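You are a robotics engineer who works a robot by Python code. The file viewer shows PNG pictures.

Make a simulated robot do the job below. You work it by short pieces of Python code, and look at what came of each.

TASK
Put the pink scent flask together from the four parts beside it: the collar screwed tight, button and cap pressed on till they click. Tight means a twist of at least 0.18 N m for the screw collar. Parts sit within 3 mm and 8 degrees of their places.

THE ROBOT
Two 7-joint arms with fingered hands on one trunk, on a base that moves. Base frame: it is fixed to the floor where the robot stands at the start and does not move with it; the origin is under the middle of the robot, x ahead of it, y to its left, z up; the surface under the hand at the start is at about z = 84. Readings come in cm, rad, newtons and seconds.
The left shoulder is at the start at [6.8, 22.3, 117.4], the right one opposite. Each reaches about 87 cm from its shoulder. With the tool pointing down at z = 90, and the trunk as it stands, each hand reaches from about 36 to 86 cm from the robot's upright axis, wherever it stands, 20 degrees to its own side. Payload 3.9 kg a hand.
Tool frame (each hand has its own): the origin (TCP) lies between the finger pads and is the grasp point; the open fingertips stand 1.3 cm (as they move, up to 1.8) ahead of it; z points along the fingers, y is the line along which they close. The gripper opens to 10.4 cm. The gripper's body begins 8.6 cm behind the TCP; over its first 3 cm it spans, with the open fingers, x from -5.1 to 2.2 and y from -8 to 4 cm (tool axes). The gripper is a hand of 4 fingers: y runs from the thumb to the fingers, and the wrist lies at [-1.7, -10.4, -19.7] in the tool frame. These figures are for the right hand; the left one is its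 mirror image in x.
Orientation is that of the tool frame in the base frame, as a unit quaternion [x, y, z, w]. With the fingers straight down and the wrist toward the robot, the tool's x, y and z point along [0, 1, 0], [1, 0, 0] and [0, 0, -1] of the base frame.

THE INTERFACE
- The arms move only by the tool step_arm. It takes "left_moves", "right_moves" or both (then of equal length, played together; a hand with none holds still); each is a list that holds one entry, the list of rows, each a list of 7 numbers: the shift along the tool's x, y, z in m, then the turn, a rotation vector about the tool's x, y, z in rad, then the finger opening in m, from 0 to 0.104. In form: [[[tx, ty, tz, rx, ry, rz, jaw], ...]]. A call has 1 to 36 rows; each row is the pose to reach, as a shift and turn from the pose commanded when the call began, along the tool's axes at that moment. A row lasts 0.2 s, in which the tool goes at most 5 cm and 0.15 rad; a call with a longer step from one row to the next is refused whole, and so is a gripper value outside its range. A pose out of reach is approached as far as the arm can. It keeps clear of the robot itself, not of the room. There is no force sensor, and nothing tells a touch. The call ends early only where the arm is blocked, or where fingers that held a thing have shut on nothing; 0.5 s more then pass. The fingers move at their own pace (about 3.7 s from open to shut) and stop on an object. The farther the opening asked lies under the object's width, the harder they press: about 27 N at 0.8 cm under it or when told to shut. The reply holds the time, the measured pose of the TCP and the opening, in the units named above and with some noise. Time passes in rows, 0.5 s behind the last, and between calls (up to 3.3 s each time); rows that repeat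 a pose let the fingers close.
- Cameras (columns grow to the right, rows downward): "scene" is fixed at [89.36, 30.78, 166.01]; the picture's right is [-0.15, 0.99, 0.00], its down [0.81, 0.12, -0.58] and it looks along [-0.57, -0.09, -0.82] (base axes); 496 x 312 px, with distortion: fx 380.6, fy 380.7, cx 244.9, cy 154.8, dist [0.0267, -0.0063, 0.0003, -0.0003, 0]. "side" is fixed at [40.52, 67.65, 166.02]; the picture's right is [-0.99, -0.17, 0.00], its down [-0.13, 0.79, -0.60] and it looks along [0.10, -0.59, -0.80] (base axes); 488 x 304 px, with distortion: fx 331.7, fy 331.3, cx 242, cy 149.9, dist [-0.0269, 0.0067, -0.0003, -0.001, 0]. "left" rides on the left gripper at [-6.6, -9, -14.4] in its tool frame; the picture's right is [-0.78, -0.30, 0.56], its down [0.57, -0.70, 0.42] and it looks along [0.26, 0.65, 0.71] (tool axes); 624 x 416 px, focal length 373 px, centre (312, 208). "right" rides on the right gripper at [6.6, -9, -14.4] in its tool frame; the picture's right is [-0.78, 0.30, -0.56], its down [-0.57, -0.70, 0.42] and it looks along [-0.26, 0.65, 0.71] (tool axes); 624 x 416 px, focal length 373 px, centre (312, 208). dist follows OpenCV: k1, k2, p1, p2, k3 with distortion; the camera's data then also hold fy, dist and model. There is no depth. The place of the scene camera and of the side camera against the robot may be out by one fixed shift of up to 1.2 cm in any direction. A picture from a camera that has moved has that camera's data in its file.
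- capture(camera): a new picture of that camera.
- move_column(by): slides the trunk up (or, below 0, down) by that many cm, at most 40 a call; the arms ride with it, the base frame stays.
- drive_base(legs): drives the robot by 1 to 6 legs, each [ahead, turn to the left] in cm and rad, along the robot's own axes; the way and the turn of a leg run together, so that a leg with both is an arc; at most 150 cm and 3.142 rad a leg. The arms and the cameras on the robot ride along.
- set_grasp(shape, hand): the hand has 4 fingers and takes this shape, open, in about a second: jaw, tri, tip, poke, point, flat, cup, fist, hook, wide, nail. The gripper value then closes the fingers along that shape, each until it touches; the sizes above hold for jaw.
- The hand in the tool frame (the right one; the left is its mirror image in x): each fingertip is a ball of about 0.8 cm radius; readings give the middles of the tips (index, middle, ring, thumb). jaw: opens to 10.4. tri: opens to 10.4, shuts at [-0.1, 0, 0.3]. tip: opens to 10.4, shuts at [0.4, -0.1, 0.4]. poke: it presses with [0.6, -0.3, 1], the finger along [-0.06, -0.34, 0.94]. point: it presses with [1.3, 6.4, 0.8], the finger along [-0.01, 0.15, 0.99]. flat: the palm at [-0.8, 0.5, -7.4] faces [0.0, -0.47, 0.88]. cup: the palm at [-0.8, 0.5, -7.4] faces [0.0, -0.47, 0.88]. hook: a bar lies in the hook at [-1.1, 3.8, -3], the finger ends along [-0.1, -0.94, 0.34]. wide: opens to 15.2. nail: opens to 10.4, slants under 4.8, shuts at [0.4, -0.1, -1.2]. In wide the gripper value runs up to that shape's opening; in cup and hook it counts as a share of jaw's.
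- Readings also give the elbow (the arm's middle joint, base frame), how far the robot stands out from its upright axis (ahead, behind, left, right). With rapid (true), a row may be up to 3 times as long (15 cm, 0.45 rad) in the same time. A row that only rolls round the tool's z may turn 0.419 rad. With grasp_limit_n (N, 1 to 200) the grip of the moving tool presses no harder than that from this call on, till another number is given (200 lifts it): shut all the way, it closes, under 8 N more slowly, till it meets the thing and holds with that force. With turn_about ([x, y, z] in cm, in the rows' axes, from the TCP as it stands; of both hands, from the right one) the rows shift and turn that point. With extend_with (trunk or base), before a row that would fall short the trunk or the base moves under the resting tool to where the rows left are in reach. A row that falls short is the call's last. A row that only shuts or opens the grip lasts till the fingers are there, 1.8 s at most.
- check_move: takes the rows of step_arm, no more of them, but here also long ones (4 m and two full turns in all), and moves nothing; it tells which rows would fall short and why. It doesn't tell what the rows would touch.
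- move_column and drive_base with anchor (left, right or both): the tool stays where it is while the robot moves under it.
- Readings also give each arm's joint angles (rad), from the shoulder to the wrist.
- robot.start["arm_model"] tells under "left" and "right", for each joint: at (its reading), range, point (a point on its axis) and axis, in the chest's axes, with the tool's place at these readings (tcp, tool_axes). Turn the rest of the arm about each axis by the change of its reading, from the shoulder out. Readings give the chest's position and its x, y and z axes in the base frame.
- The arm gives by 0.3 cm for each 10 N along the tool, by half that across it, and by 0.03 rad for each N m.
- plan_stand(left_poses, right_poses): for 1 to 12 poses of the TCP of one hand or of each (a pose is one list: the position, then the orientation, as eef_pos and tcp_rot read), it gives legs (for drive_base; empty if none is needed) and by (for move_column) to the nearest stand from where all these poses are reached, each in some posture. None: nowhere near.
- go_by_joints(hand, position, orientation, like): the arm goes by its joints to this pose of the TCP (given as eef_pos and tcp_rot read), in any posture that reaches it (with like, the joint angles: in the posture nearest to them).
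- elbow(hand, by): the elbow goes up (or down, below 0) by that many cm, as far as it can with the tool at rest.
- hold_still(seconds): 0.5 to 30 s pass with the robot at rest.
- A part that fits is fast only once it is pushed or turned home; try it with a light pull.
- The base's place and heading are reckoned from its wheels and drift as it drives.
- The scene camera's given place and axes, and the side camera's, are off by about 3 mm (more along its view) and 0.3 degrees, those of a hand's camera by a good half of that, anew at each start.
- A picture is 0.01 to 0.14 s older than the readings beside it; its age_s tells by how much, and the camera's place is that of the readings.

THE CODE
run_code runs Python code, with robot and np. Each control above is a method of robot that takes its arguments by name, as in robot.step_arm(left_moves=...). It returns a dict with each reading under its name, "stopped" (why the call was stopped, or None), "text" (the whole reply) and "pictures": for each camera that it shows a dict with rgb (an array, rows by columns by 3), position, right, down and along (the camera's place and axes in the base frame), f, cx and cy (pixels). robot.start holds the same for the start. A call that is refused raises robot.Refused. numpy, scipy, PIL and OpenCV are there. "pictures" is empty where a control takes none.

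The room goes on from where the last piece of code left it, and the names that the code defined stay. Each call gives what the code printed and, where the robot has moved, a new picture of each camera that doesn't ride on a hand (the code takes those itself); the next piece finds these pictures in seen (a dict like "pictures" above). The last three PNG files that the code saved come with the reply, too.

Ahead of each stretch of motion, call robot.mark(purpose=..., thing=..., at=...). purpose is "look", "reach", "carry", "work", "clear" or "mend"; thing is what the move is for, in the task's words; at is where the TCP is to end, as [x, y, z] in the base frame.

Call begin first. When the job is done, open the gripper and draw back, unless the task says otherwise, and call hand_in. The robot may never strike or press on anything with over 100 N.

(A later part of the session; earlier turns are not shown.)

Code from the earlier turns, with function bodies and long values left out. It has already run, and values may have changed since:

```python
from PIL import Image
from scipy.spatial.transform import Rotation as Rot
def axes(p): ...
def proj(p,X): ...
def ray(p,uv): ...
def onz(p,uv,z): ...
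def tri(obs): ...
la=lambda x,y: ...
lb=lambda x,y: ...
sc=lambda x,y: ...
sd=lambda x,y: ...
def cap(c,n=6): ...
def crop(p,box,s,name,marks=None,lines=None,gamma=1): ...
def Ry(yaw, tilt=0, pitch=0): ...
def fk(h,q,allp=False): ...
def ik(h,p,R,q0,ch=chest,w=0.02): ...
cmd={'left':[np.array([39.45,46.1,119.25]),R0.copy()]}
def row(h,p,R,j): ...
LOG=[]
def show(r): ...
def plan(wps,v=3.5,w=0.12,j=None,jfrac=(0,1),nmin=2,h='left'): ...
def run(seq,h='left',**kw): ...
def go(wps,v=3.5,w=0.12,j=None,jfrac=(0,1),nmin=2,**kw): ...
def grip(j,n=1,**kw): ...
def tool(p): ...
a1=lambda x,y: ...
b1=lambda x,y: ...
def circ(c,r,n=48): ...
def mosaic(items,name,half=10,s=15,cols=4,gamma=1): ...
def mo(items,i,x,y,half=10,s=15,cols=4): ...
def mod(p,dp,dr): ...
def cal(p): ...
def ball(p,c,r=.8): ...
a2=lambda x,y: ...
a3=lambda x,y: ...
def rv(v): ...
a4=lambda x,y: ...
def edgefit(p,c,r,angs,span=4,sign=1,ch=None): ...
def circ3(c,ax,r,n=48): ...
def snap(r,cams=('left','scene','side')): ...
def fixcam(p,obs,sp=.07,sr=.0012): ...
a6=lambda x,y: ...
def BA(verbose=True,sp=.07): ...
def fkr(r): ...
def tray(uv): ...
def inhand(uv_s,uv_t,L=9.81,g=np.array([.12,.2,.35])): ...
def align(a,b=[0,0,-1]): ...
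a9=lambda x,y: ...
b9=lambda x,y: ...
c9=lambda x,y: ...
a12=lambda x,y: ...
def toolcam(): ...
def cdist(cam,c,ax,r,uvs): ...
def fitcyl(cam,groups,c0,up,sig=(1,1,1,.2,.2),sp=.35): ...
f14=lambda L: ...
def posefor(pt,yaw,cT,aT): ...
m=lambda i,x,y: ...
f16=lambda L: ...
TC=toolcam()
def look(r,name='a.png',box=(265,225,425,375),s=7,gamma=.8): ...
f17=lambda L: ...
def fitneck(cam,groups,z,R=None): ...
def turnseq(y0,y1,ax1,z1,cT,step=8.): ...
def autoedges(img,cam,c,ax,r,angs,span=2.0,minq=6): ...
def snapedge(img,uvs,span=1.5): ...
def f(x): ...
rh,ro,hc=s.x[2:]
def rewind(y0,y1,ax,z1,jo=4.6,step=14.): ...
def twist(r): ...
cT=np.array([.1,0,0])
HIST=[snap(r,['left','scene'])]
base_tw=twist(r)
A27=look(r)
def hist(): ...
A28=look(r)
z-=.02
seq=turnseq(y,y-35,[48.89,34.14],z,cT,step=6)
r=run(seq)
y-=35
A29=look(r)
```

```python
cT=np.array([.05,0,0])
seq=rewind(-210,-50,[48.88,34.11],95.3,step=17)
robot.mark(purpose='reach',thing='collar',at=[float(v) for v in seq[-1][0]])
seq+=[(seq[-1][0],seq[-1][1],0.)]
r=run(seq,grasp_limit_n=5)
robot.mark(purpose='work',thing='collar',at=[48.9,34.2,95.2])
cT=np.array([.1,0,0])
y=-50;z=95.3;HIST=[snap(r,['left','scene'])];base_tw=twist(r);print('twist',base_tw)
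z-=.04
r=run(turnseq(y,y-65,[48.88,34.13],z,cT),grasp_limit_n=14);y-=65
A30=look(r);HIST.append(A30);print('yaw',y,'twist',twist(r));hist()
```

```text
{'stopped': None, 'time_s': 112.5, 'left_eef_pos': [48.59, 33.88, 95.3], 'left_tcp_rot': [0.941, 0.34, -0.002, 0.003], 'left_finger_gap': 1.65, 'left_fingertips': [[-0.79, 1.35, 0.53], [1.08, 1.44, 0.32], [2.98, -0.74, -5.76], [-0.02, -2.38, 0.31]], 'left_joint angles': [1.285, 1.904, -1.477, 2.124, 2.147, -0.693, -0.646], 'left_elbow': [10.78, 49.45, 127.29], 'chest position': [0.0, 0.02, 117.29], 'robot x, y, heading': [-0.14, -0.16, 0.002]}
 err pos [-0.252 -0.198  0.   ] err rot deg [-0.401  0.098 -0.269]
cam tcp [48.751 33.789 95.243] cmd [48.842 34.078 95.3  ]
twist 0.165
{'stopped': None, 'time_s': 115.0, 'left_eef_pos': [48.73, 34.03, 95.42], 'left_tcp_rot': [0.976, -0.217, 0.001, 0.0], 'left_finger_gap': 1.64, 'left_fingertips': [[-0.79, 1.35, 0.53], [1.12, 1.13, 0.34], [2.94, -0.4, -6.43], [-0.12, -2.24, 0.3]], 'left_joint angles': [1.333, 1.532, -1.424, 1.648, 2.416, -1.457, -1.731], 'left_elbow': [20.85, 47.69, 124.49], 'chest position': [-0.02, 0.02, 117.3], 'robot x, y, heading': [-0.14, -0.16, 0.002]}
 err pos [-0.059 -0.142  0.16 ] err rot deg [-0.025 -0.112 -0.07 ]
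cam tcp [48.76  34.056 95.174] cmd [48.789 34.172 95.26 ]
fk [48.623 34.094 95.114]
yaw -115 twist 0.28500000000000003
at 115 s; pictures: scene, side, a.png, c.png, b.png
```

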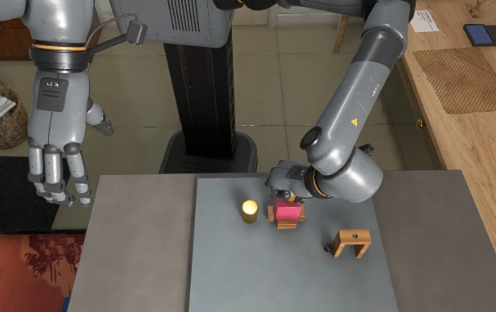

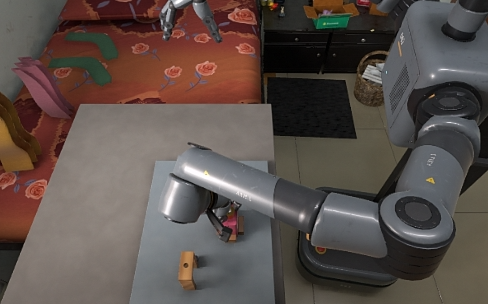

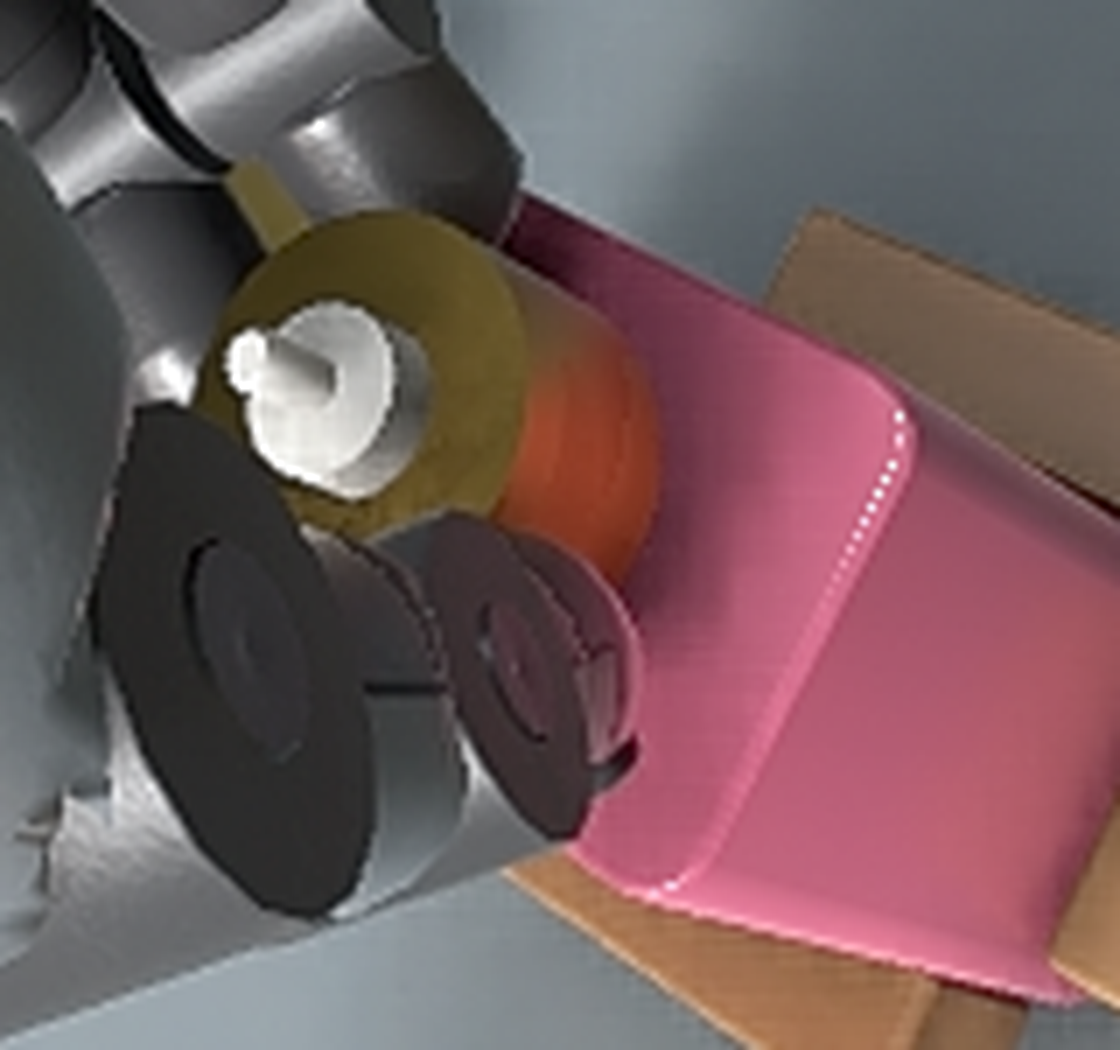

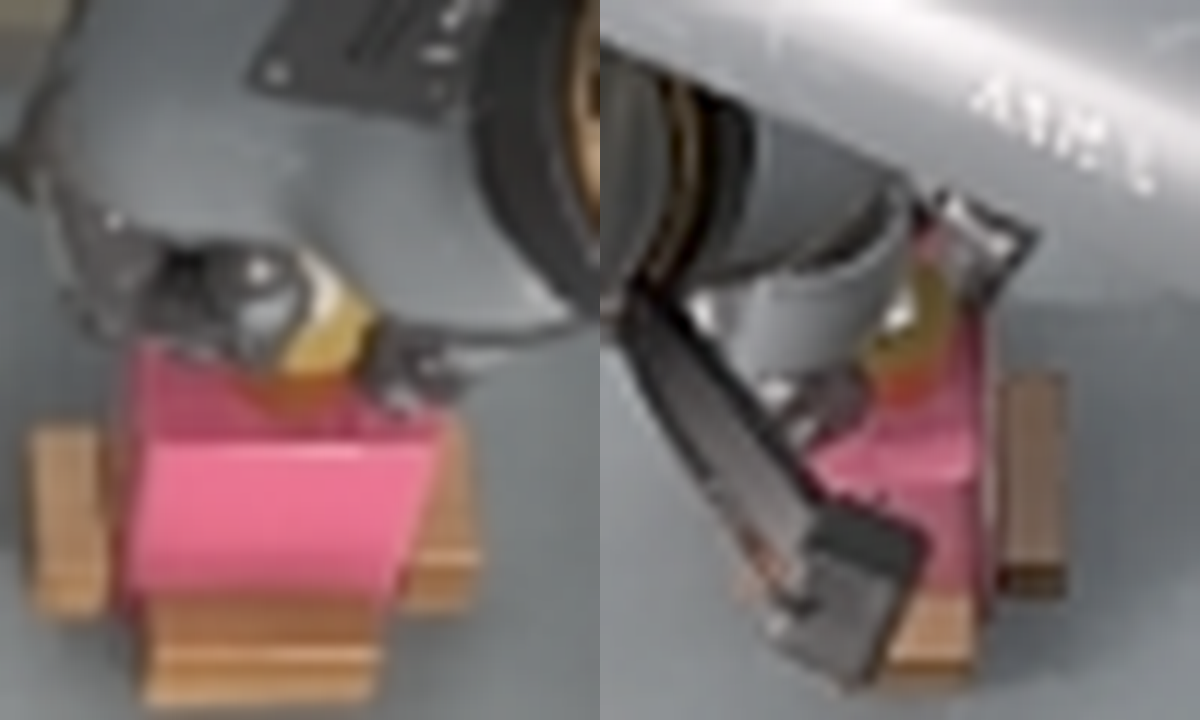

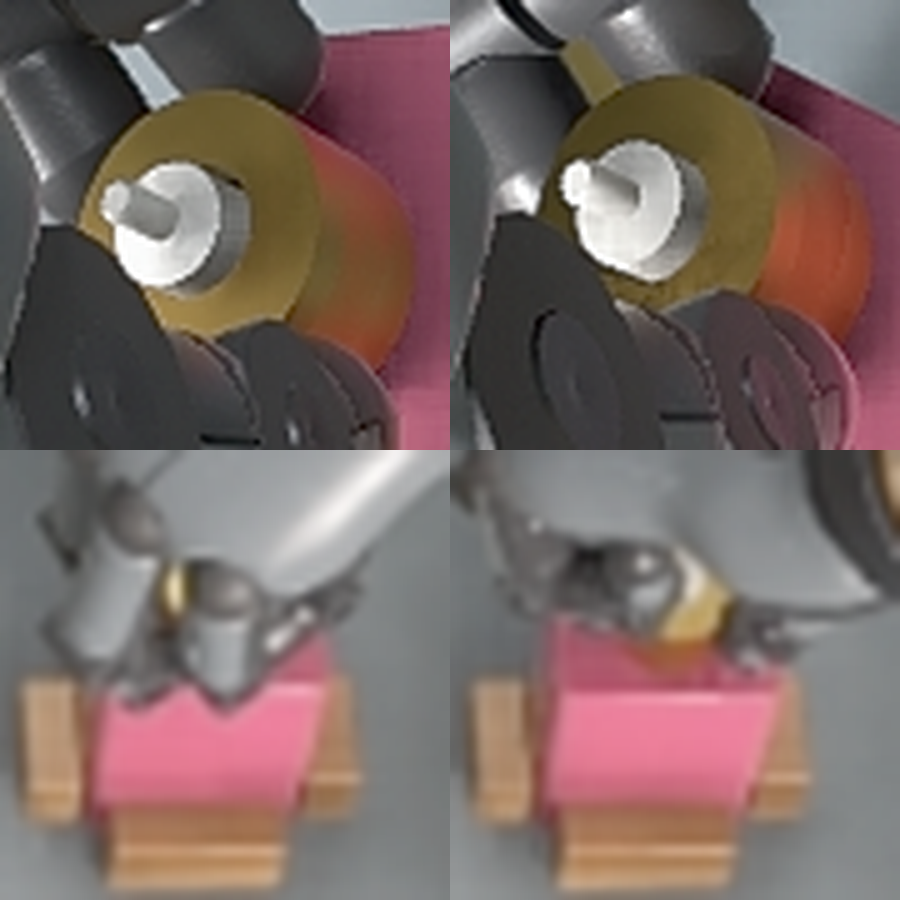

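```python
r=run(turnseq(y,y-30,[48.86,34.10],z,cT,step=5),grasp_limit_n=20);y-=30
A31=look(r);HIST.append(A31);print('yaw',y,'twist',twist(r));hist()
```

```text
{'stopped': None, 'time_s': 116.9, 'left_eef_pos': [48.68, 34.12, 95.38], 'left_tcp_rot': [0.887, -0.461, -0.002, 0.003], 'left_finger_gap': 1.33, 'left_fingertips': [[-0.77, 1.46, 0.44], [1.05, 0.62, 0.1], [2.94, -0.4, -6.43], [0.68, -1.75, 0.03]], 'left_joint angles': [1.374, 1.386, -1.433, 1.562, 2.314, -1.73, -2.089], 'left_elbow': [24.99, 45.45, 123.64], 'chest position': [-0.11, -0.1, 117.35], 'robot x, y, heading': [-0.14, -0.16, 0.002]}
 err pos [-0.123 -0.062  0.12 ] err rot deg [-0.199  0.362  0.076]
cam tcp [48.696 34.179 95.35 ] cmd [48.803 34.182 95.26 ]
fk [48.582 34.077 95.385]
yaw -145 twist -0.54
at 117 s; pictures: scene, side, a.png, c.png, b.png
```

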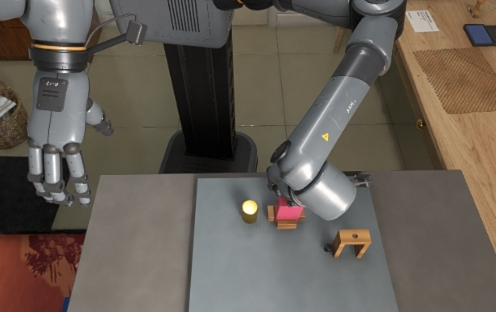

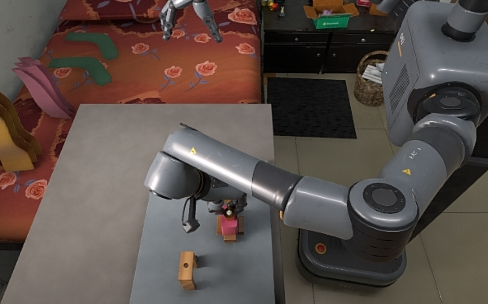

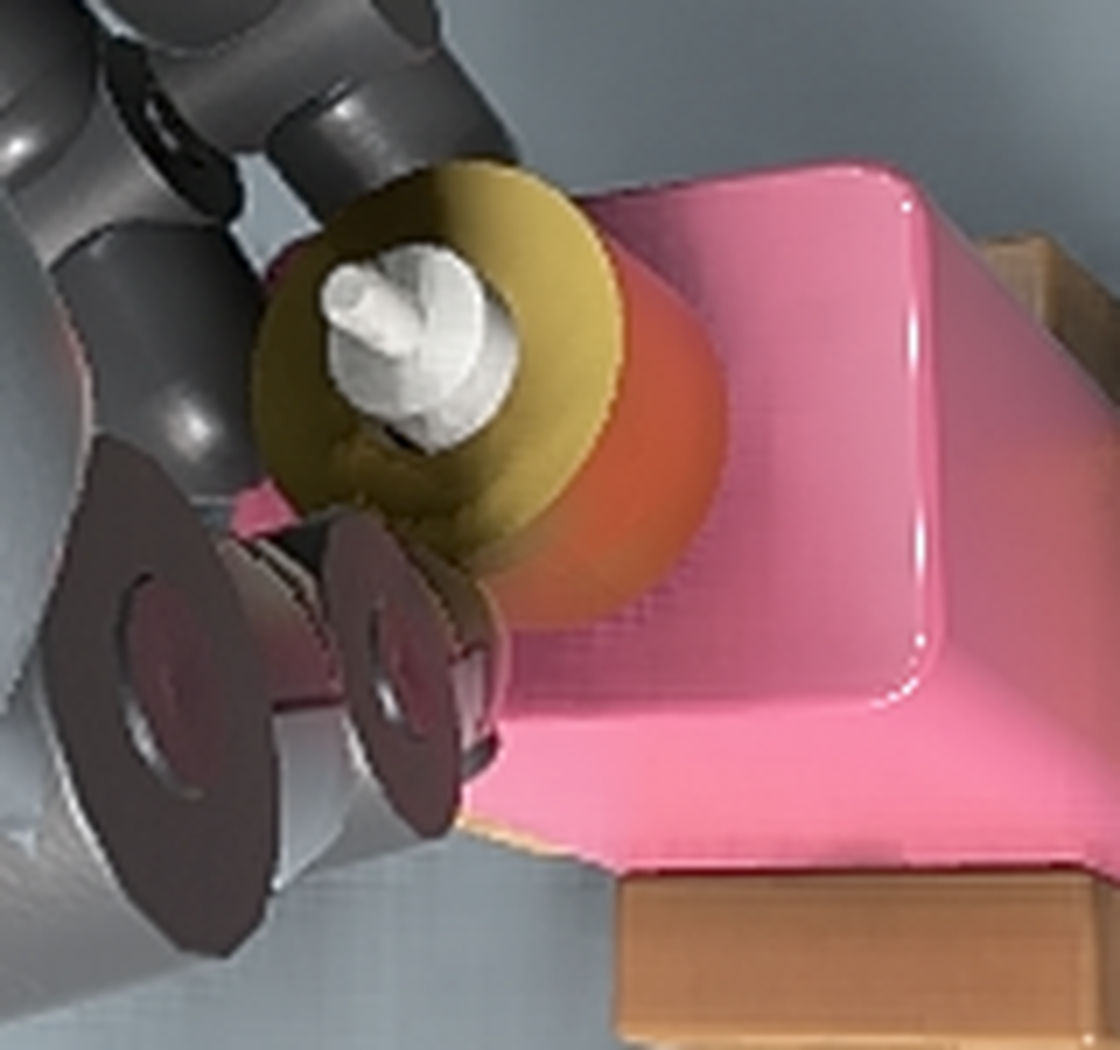

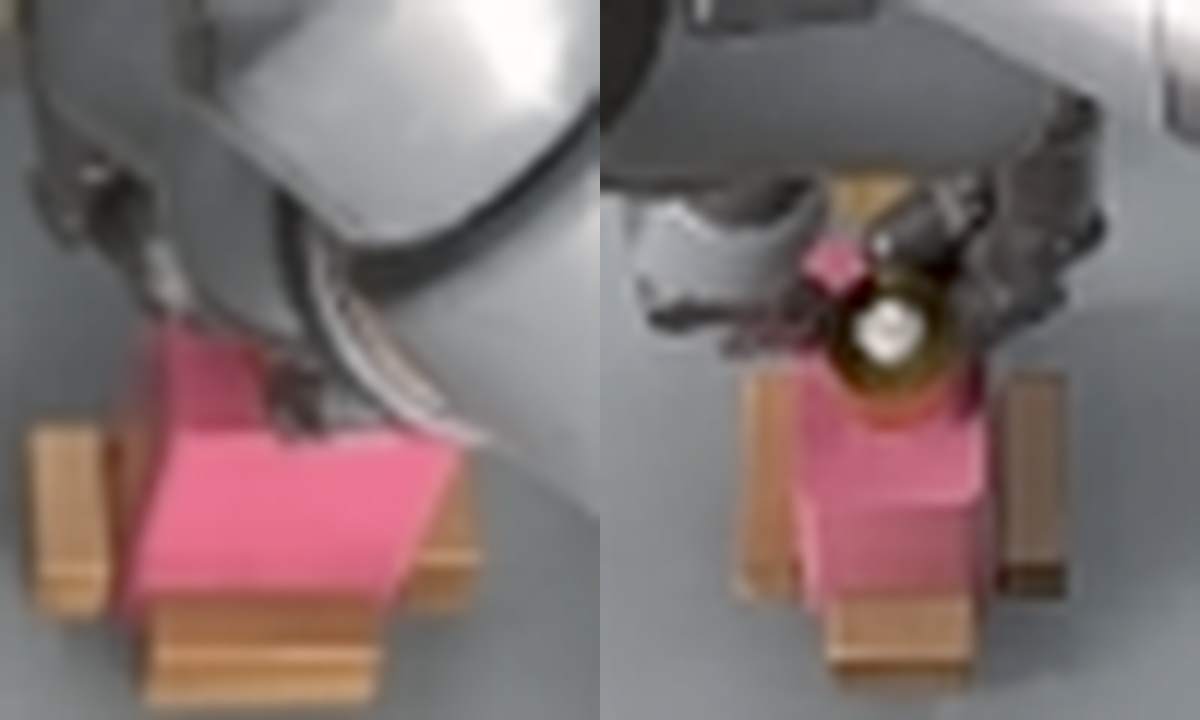

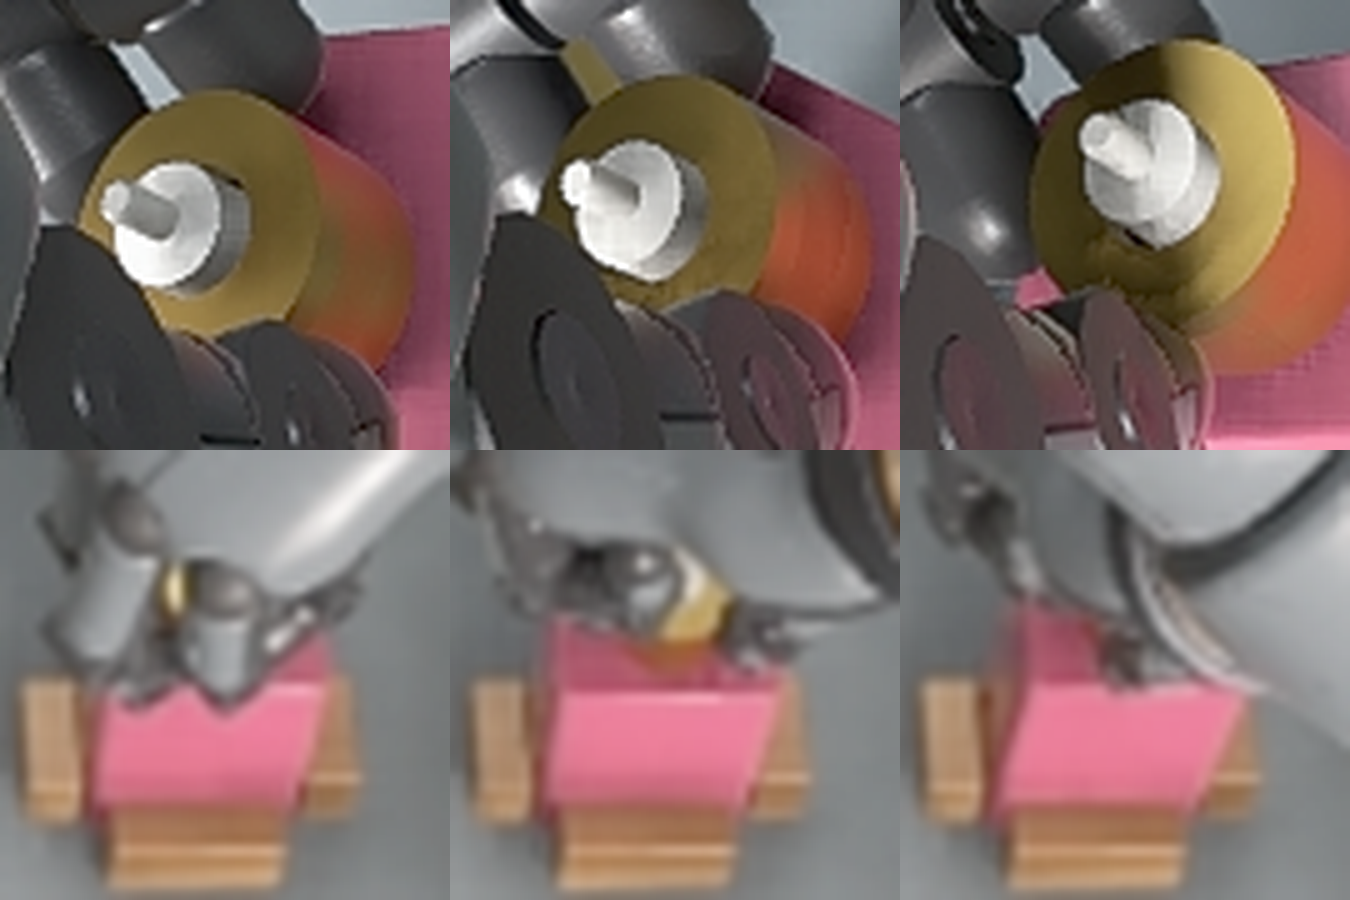

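```python
c0=cmd['left'][0].copy();R_=cmd['left'][1]
robot.mark(purpose='mend',thing='collar',at=[float(v) for v in c0])
r=run([(c0,R_,3.5)])
A32=look(r)
```

```text
{'stopped': None, 'time_s': 118.4, 'left_eef_pos': [48.82, 34.2, 95.3], 'left_tcp_rot': [0.887, -0.461, -0.001, 0.002], 'left_finger_gap': 3.6, 'left_fingertips': [[-0.93, 2.58, 0.36], [1.12, 2.58, 0.28], [3.03, -0.7, -5.47], [0.02, -2.6, 0.29]], 'left_joint angles': [1.374, 1.386, -1.433, 1.564, 2.311, -1.726, -2.089], 'left_elbow': [24.58, 46.02, 123.24], 'chest position': [-0.02, 0.02, 117.3], 'robot x, y, heading': [-0.14, -0.16, 0.002]}
 err pos [0.017 0.018 0.04 ] err rot deg [-0.15   0.208  0.076]
cam tcp [48.727 34.244 95.154] cmd [48.803 34.182 95.26 ]
fk [48.707 34.195 95.261]
at 118 s; pictures: scene, side, a.png, c.png
```

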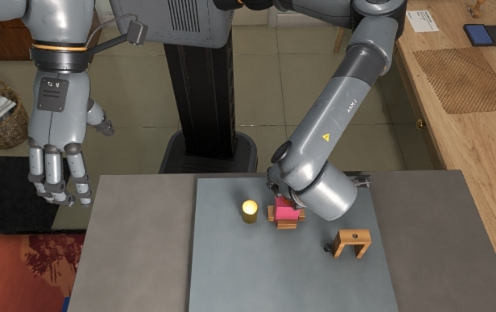

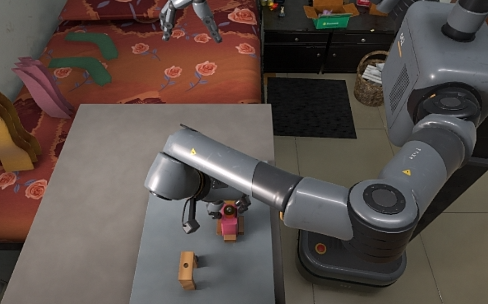

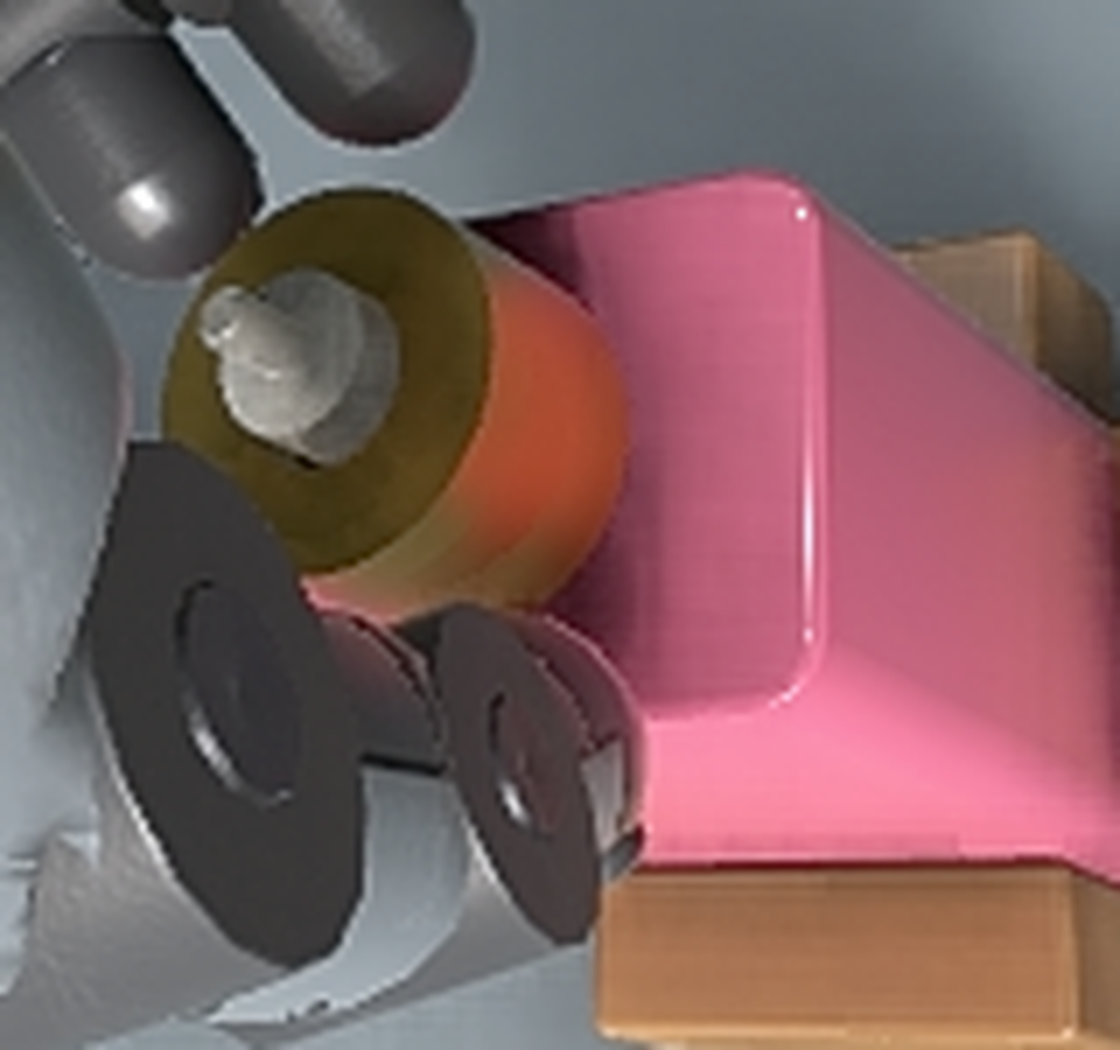

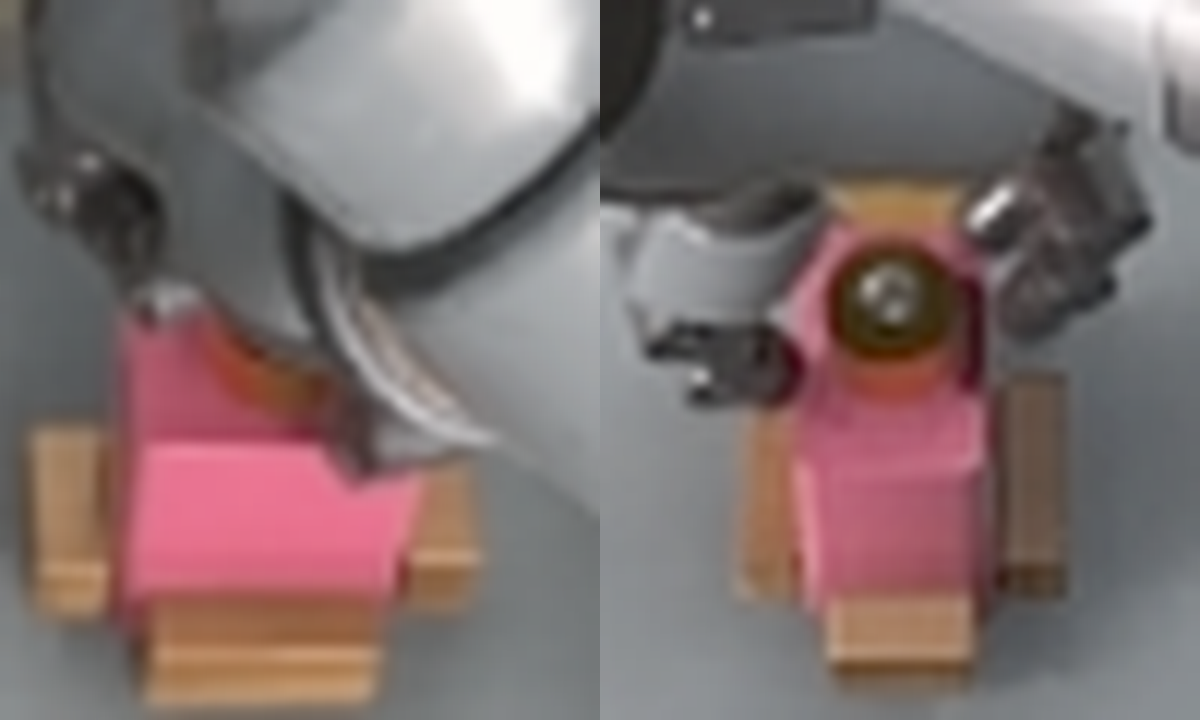

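```python
def fitcol(A,top,bot,c0=(.1,0,-.3)):
    G=[(0,ro,snapedge(A['left']['rgb'],f17(top))),(-hc,ro,snapedge(A['left']['rgb'],f17(bot)))]
    return fitcyl(TC,G,list(c0),-1,sig=(.4,.4,.1,.1,.1))
c32,a32=fitcol(A32,[(163,420),(175,340),(215,260),(280,205),(360,187),(430,205),(478,265),(493,350),(475,445),(420,530),(340,572)],[(590,320),(620,370),(630,435),(618,505),(580,570),(535,608)])
c30,a30=fitcol(A30,[(200,370),(232,295),(290,238),(350,213),(410,210),(470,232),(512,290),(527,370),(515,460)],[(615,325),(645,375),(660,440),(655,505),(628,570)])
c31,a31=fitcol(A31,[(270,485),(252,390),(275,290),(335,208),(400,168),(470,158),(545,180),(600,235),(624,320),(610,410),(560,495)],[(680,298),(712,350),(727,420),(715,495),(670,570),(600,618)],c0=(-.5,0,-.4))
```

```text
fit [ 0.033  0.124 -0.458  0.016 -0.003] sd [0.02  0.03  0.049 0.009 0.009] cost 4.4
fit [-0.116 -0.186 -0.454  0.006 -0.031] sd [0.024 0.044 0.067 0.008 0.014] cost 2.8
fit [-0.806 -0.293 -0.568 -0.081 -0.027] sd [0.017 0.029 0.047 0.008 0.01 ] cost 7.8
at 118 s; pictures: none, as the robot has not moved
```

```python
c0=cmd['left'][0].copy();R_=cmd['left'][1]
c1=c0+R_@np.array([-.15,.08,0]);cT=np.array([.18,0,0])
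robot.mark(purpose='work',thing='collar',at=[float(v) for v in c1])
r=run([(c1,R_,3.5),(c1,R_,0.)],grasp_limit_n=5)
HIST=[snap(r,['left','scene'])]
axc=(c1+R_@cT)[:2];z=c1[2]-.1
for k in range(2):
    r=run(turnseq(y,y-9,axc,z,cT,step=4.5),grasp_limit_n=19);y-=9
    HIST.append(snap(r,['left','scene']));print('yaw',y,'twist',twist(r))
    f=np.array(r['left_fingertips'])
    if abs(f[0,1]-f[1,1])>.6: break
A33=look(r);hist()
```

```text
{'stopped': None, 'time_s': 120.1, 'left_eef_pos': [48.44, 34.3, 95.32], 'left_tcp_rot': [0.887, -0.461, 0.001, 0.001], 'left_finger_gap': 1.86, 'left_fingertips': [[-0.78, 1.6, 0.39], [1.1, 1.68, 0.44], [3.09, -0.65, -5.88], [0.05, -1.95, 0.31]], 'left_joint angles': [1.372, 1.391, -1.433, 1.569, 2.311, -1.724, -2.091], 'left_elbow': [24.65, 45.93, 123.5], 'chest position': [-0.05, 0.01, 117.3], 'robot x, y, heading': [-0.14, -0.16, 0.002]}
 err pos [-0.211  0.041  0.06 ] err rot deg [-0.155 -0.049  0.076]
cam tcp [48.476 34.467 95.046] cmd [48.651 34.259 95.26 ]
{'stopped': None, 'time_s': 121.0, 'left_eef_pos': [48.64, 34.26, 95.32], 'left_tcp_rot': [0.85, -0.527, 0.0, 0.002], 'left_finger_gap': 1.7, 'left_fingertips': [[-0.82, 1.51, 0.41], [1.12, 1.52, 0.25], [2.95, -0.55, -6.51], [-0.13, -1.94, 0.37]], 'left_joint angles': [1.37, 1.358, -1.424, 1.569, 2.262, -1.787, -2.19], 'left_elbow': [25.39, 45.37, 123.0], 'chest position': [-0.06, 0.02, 117.3], 'robot x, y, heading': [-0.14, -0.16, 0.002]}
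 err pos [-0.035 -0.013  0.16 ] err rot deg [-0.194  0.121  0.402]
cam tcp [48.59  34.237 95.138] cmd [48.675 34.273 95.16 ]
yaw -154 twist 0.2800000000000001
{'stopped': None, 'time_s': 122.0, 'left_eef_pos': [48.66, 34.24, 95.35], 'left_tcp_rot': [0.806, -0.592, 0.0, 0.004], 'left_finger_gap': 1.69, 'left_fingertips': [[-0.78, 1.63, 0.44], [1.09, 1.55, 0.41], [2.95, -0.55, -6.51], [-0.33, -1.8, 0.3]], 'left_joint angles': [1.4, 1.332, -1.456, 1.58, 2.224, -1.833, -2.304], 'left_elbow': [26.35, 44.96, 123.24], 'chest position': [-0.02, 0.03, 117.27], 'robot x, y, heading': [-0.14, -0.16, 0.002]}
 err pos [-0.042 -0.044  0.19 ] err rot deg [-0.368  0.273  0.406]
cam tcp [48.553 34.252 95.153] cmd [48.702 34.284 95.16 ]
yaw -163 twist 0.48500000000000004
cam tcp [48.553 34.252 95.153] cmd [48.702 34.284 95.16 ]
fk [48.523 34.144 95.164]
at 122 s; pictures: scene, side, a.png, c.png, b.png
```

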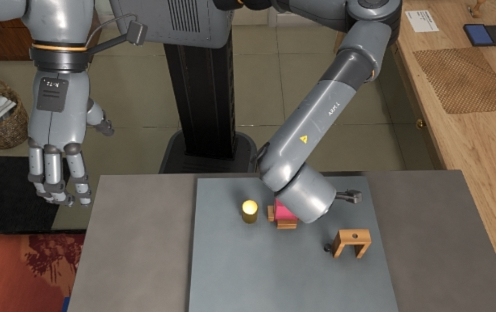

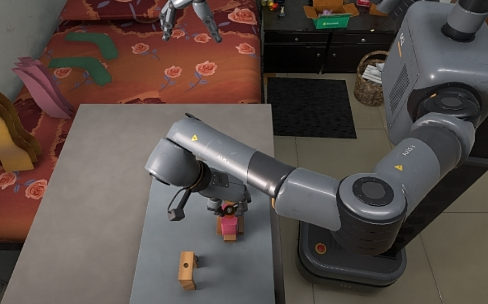

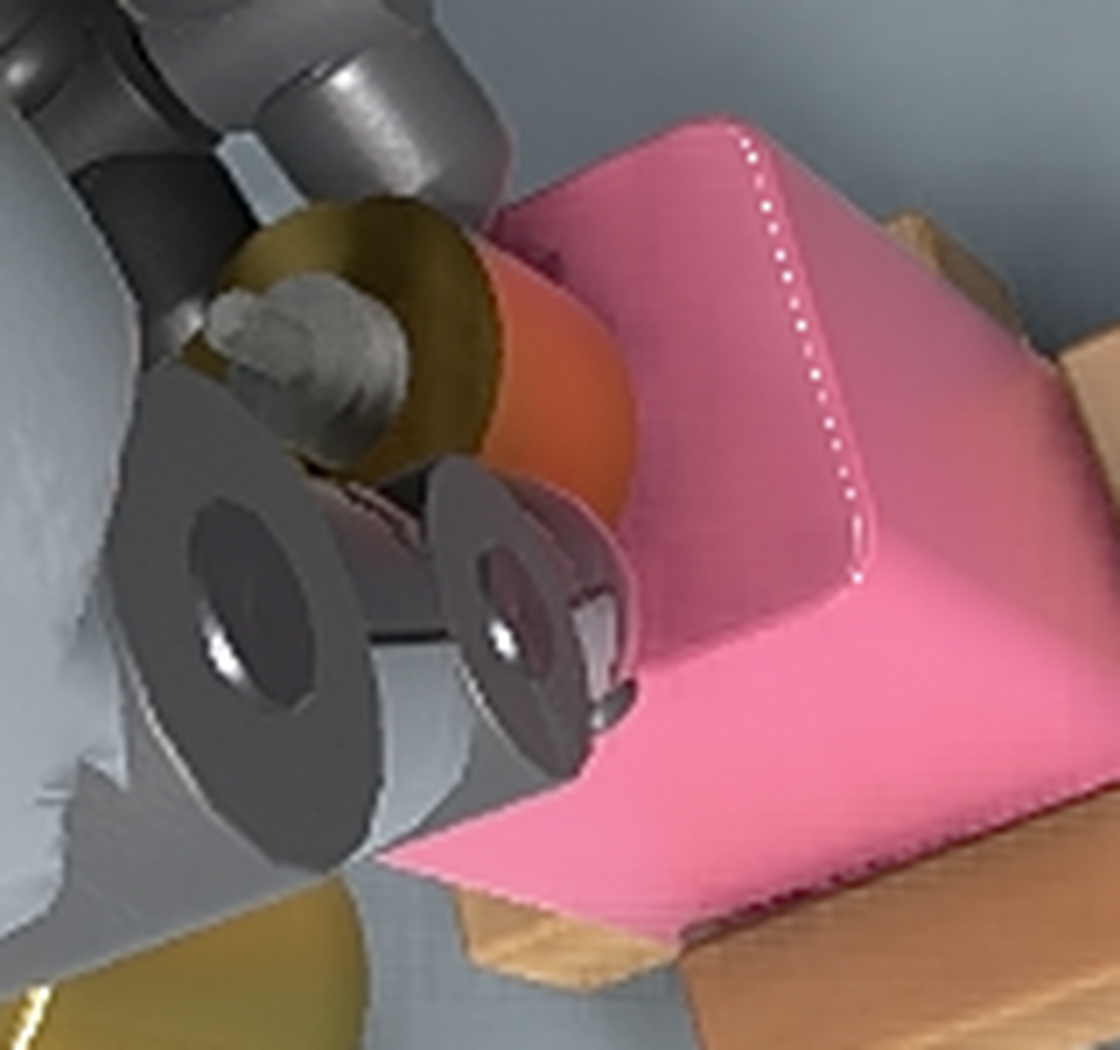

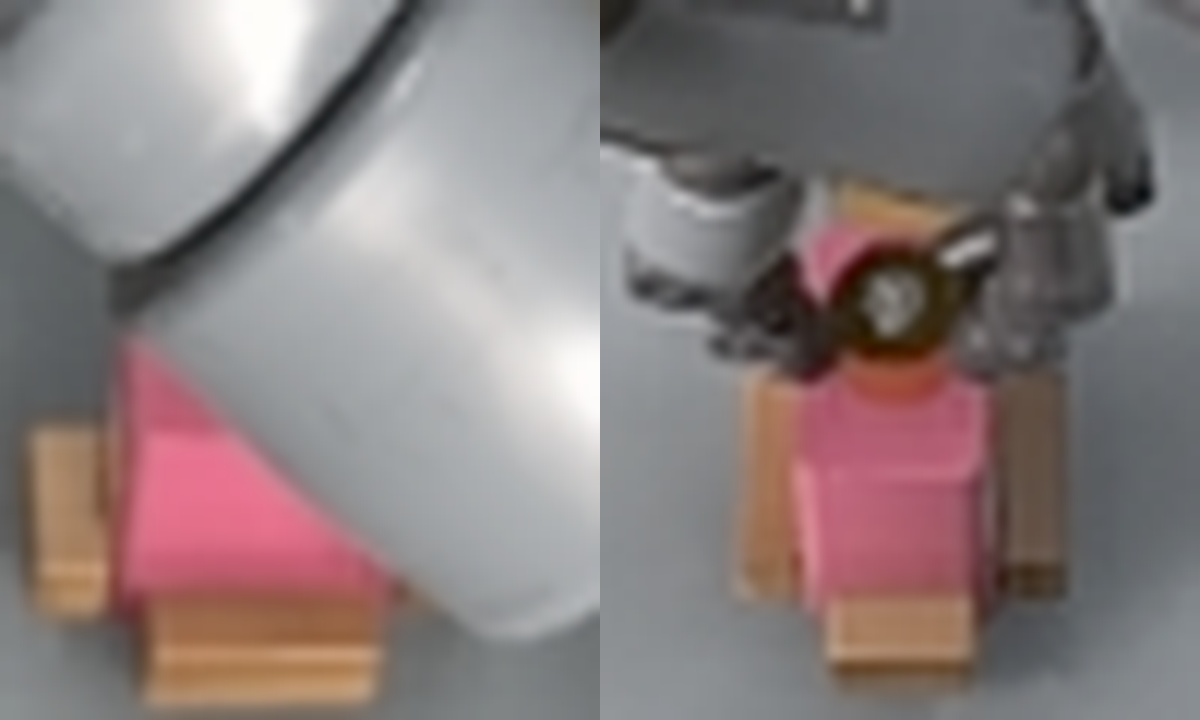

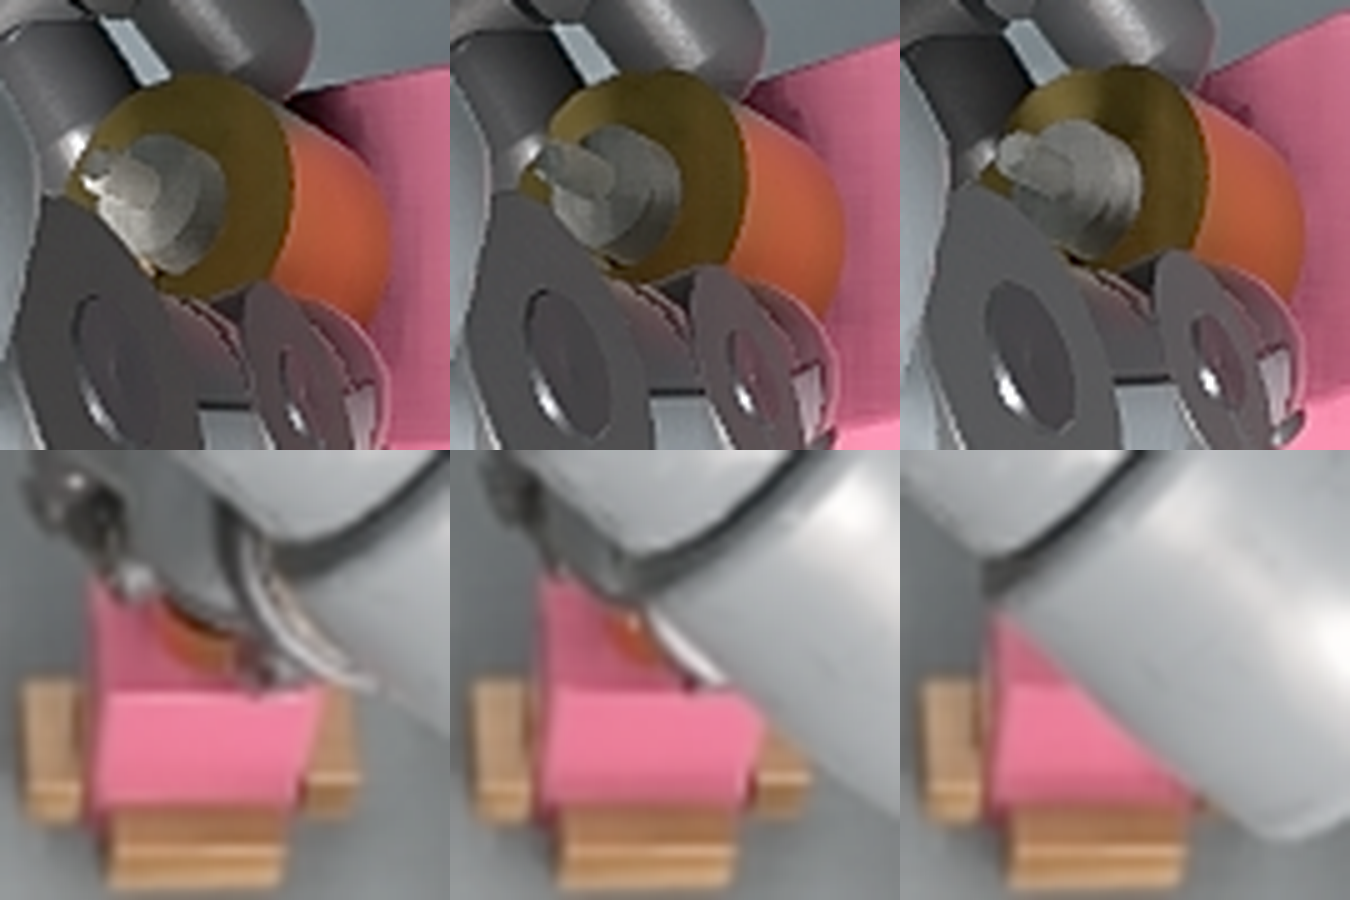

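```python
r=run(turnseq(y,y-10,axc+np.array([0,.05]),z,cT,step=4.5),grasp_limit_n=22);y-=10
A34=look(r);HIST.append(A34);print('yaw',y,'twist',twist(r));hist()
for A in [A28,A29,A30,A31,A32]+HIST:
    c=[l[1] for l in LOG if l[0] is A['r']][0]
    e=lambda R:np.degrees(Rot.from_matrix(R@c[1].T).as_rotvec())
    print(e(tool(A['left'])[1]),e(Rot.from_quat(A['r']['left_tcp_rot']).as_matrix()),e(fkr(A['r'])[1]))
```

```text
{'stopped': None, 'time_s': 123.2, 'left_eef_pos': [48.63, 34.16, 95.3], 'left_tcp_rot': [0.753, -0.658, -0.001, 0.002], 'left_finger_gap': 1.53, 'left_fingertips': [[-0.82, 1.58, 0.47], [1.06, 1.43, 0.42], [2.95, -0.55, -6.51], [-0.33, -1.8, 0.3]], 'left_joint angles': [1.4, 1.311, -1.449, 1.607, 2.154, -1.883, -2.414], 'left_elbow': [26.9, 44.58, 123.12], 'chest position': [-0.02, -0.02, 117.27], 'robot x, y, heading': [-0.14, -0.16, 0.002]}
 err pos [-0.102 -0.18   0.14 ] err rot deg [-0.096  0.238  0.704]
cam tcp [48.595 34.103 95.237] cmd [48.732 34.34  95.16 ]
fk [48.583 34.159 95.227]
yaw -173 twist 0.45000000000000007
[-0.269  0.365 -0.256] [-0.176  0.317 -0.218] [-0.153  0.333 -0.264]
[-0.247  0.497  0.084] [-0.015  0.256  0.158] [-0.127  0.299  0.195]
[-0.142 -0.179 -0.069] [-0.025 -0.112 -0.07 ] [-0.038  0.039  0.016]
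[-0.317  0.188  0.055] [-0.199  0.362  0.076] [-0.162  0.223  0.098]
[-0.282  0.021  0.105] [-0.15   0.208  0.076] [-0.117  0.004  0.123]
[-0.241  0.028  0.055] [-0.155 -0.049  0.076] [-0.165 -0.046  0.094]
[-0.352  0.184  0.301] [-0.194  0.121  0.402] [-0.149  0.103  0.439]
[-0.484  0.234  0.376] [-0.368  0.273  0.406] [-0.415  0.291  0.372]
[-0.201  0.284  0.556] [-0.096  0.238  0.704] [-0.077  0.169  0.685]
at 123 s; pictures: scene, side, a.png, c.png, b.png
```

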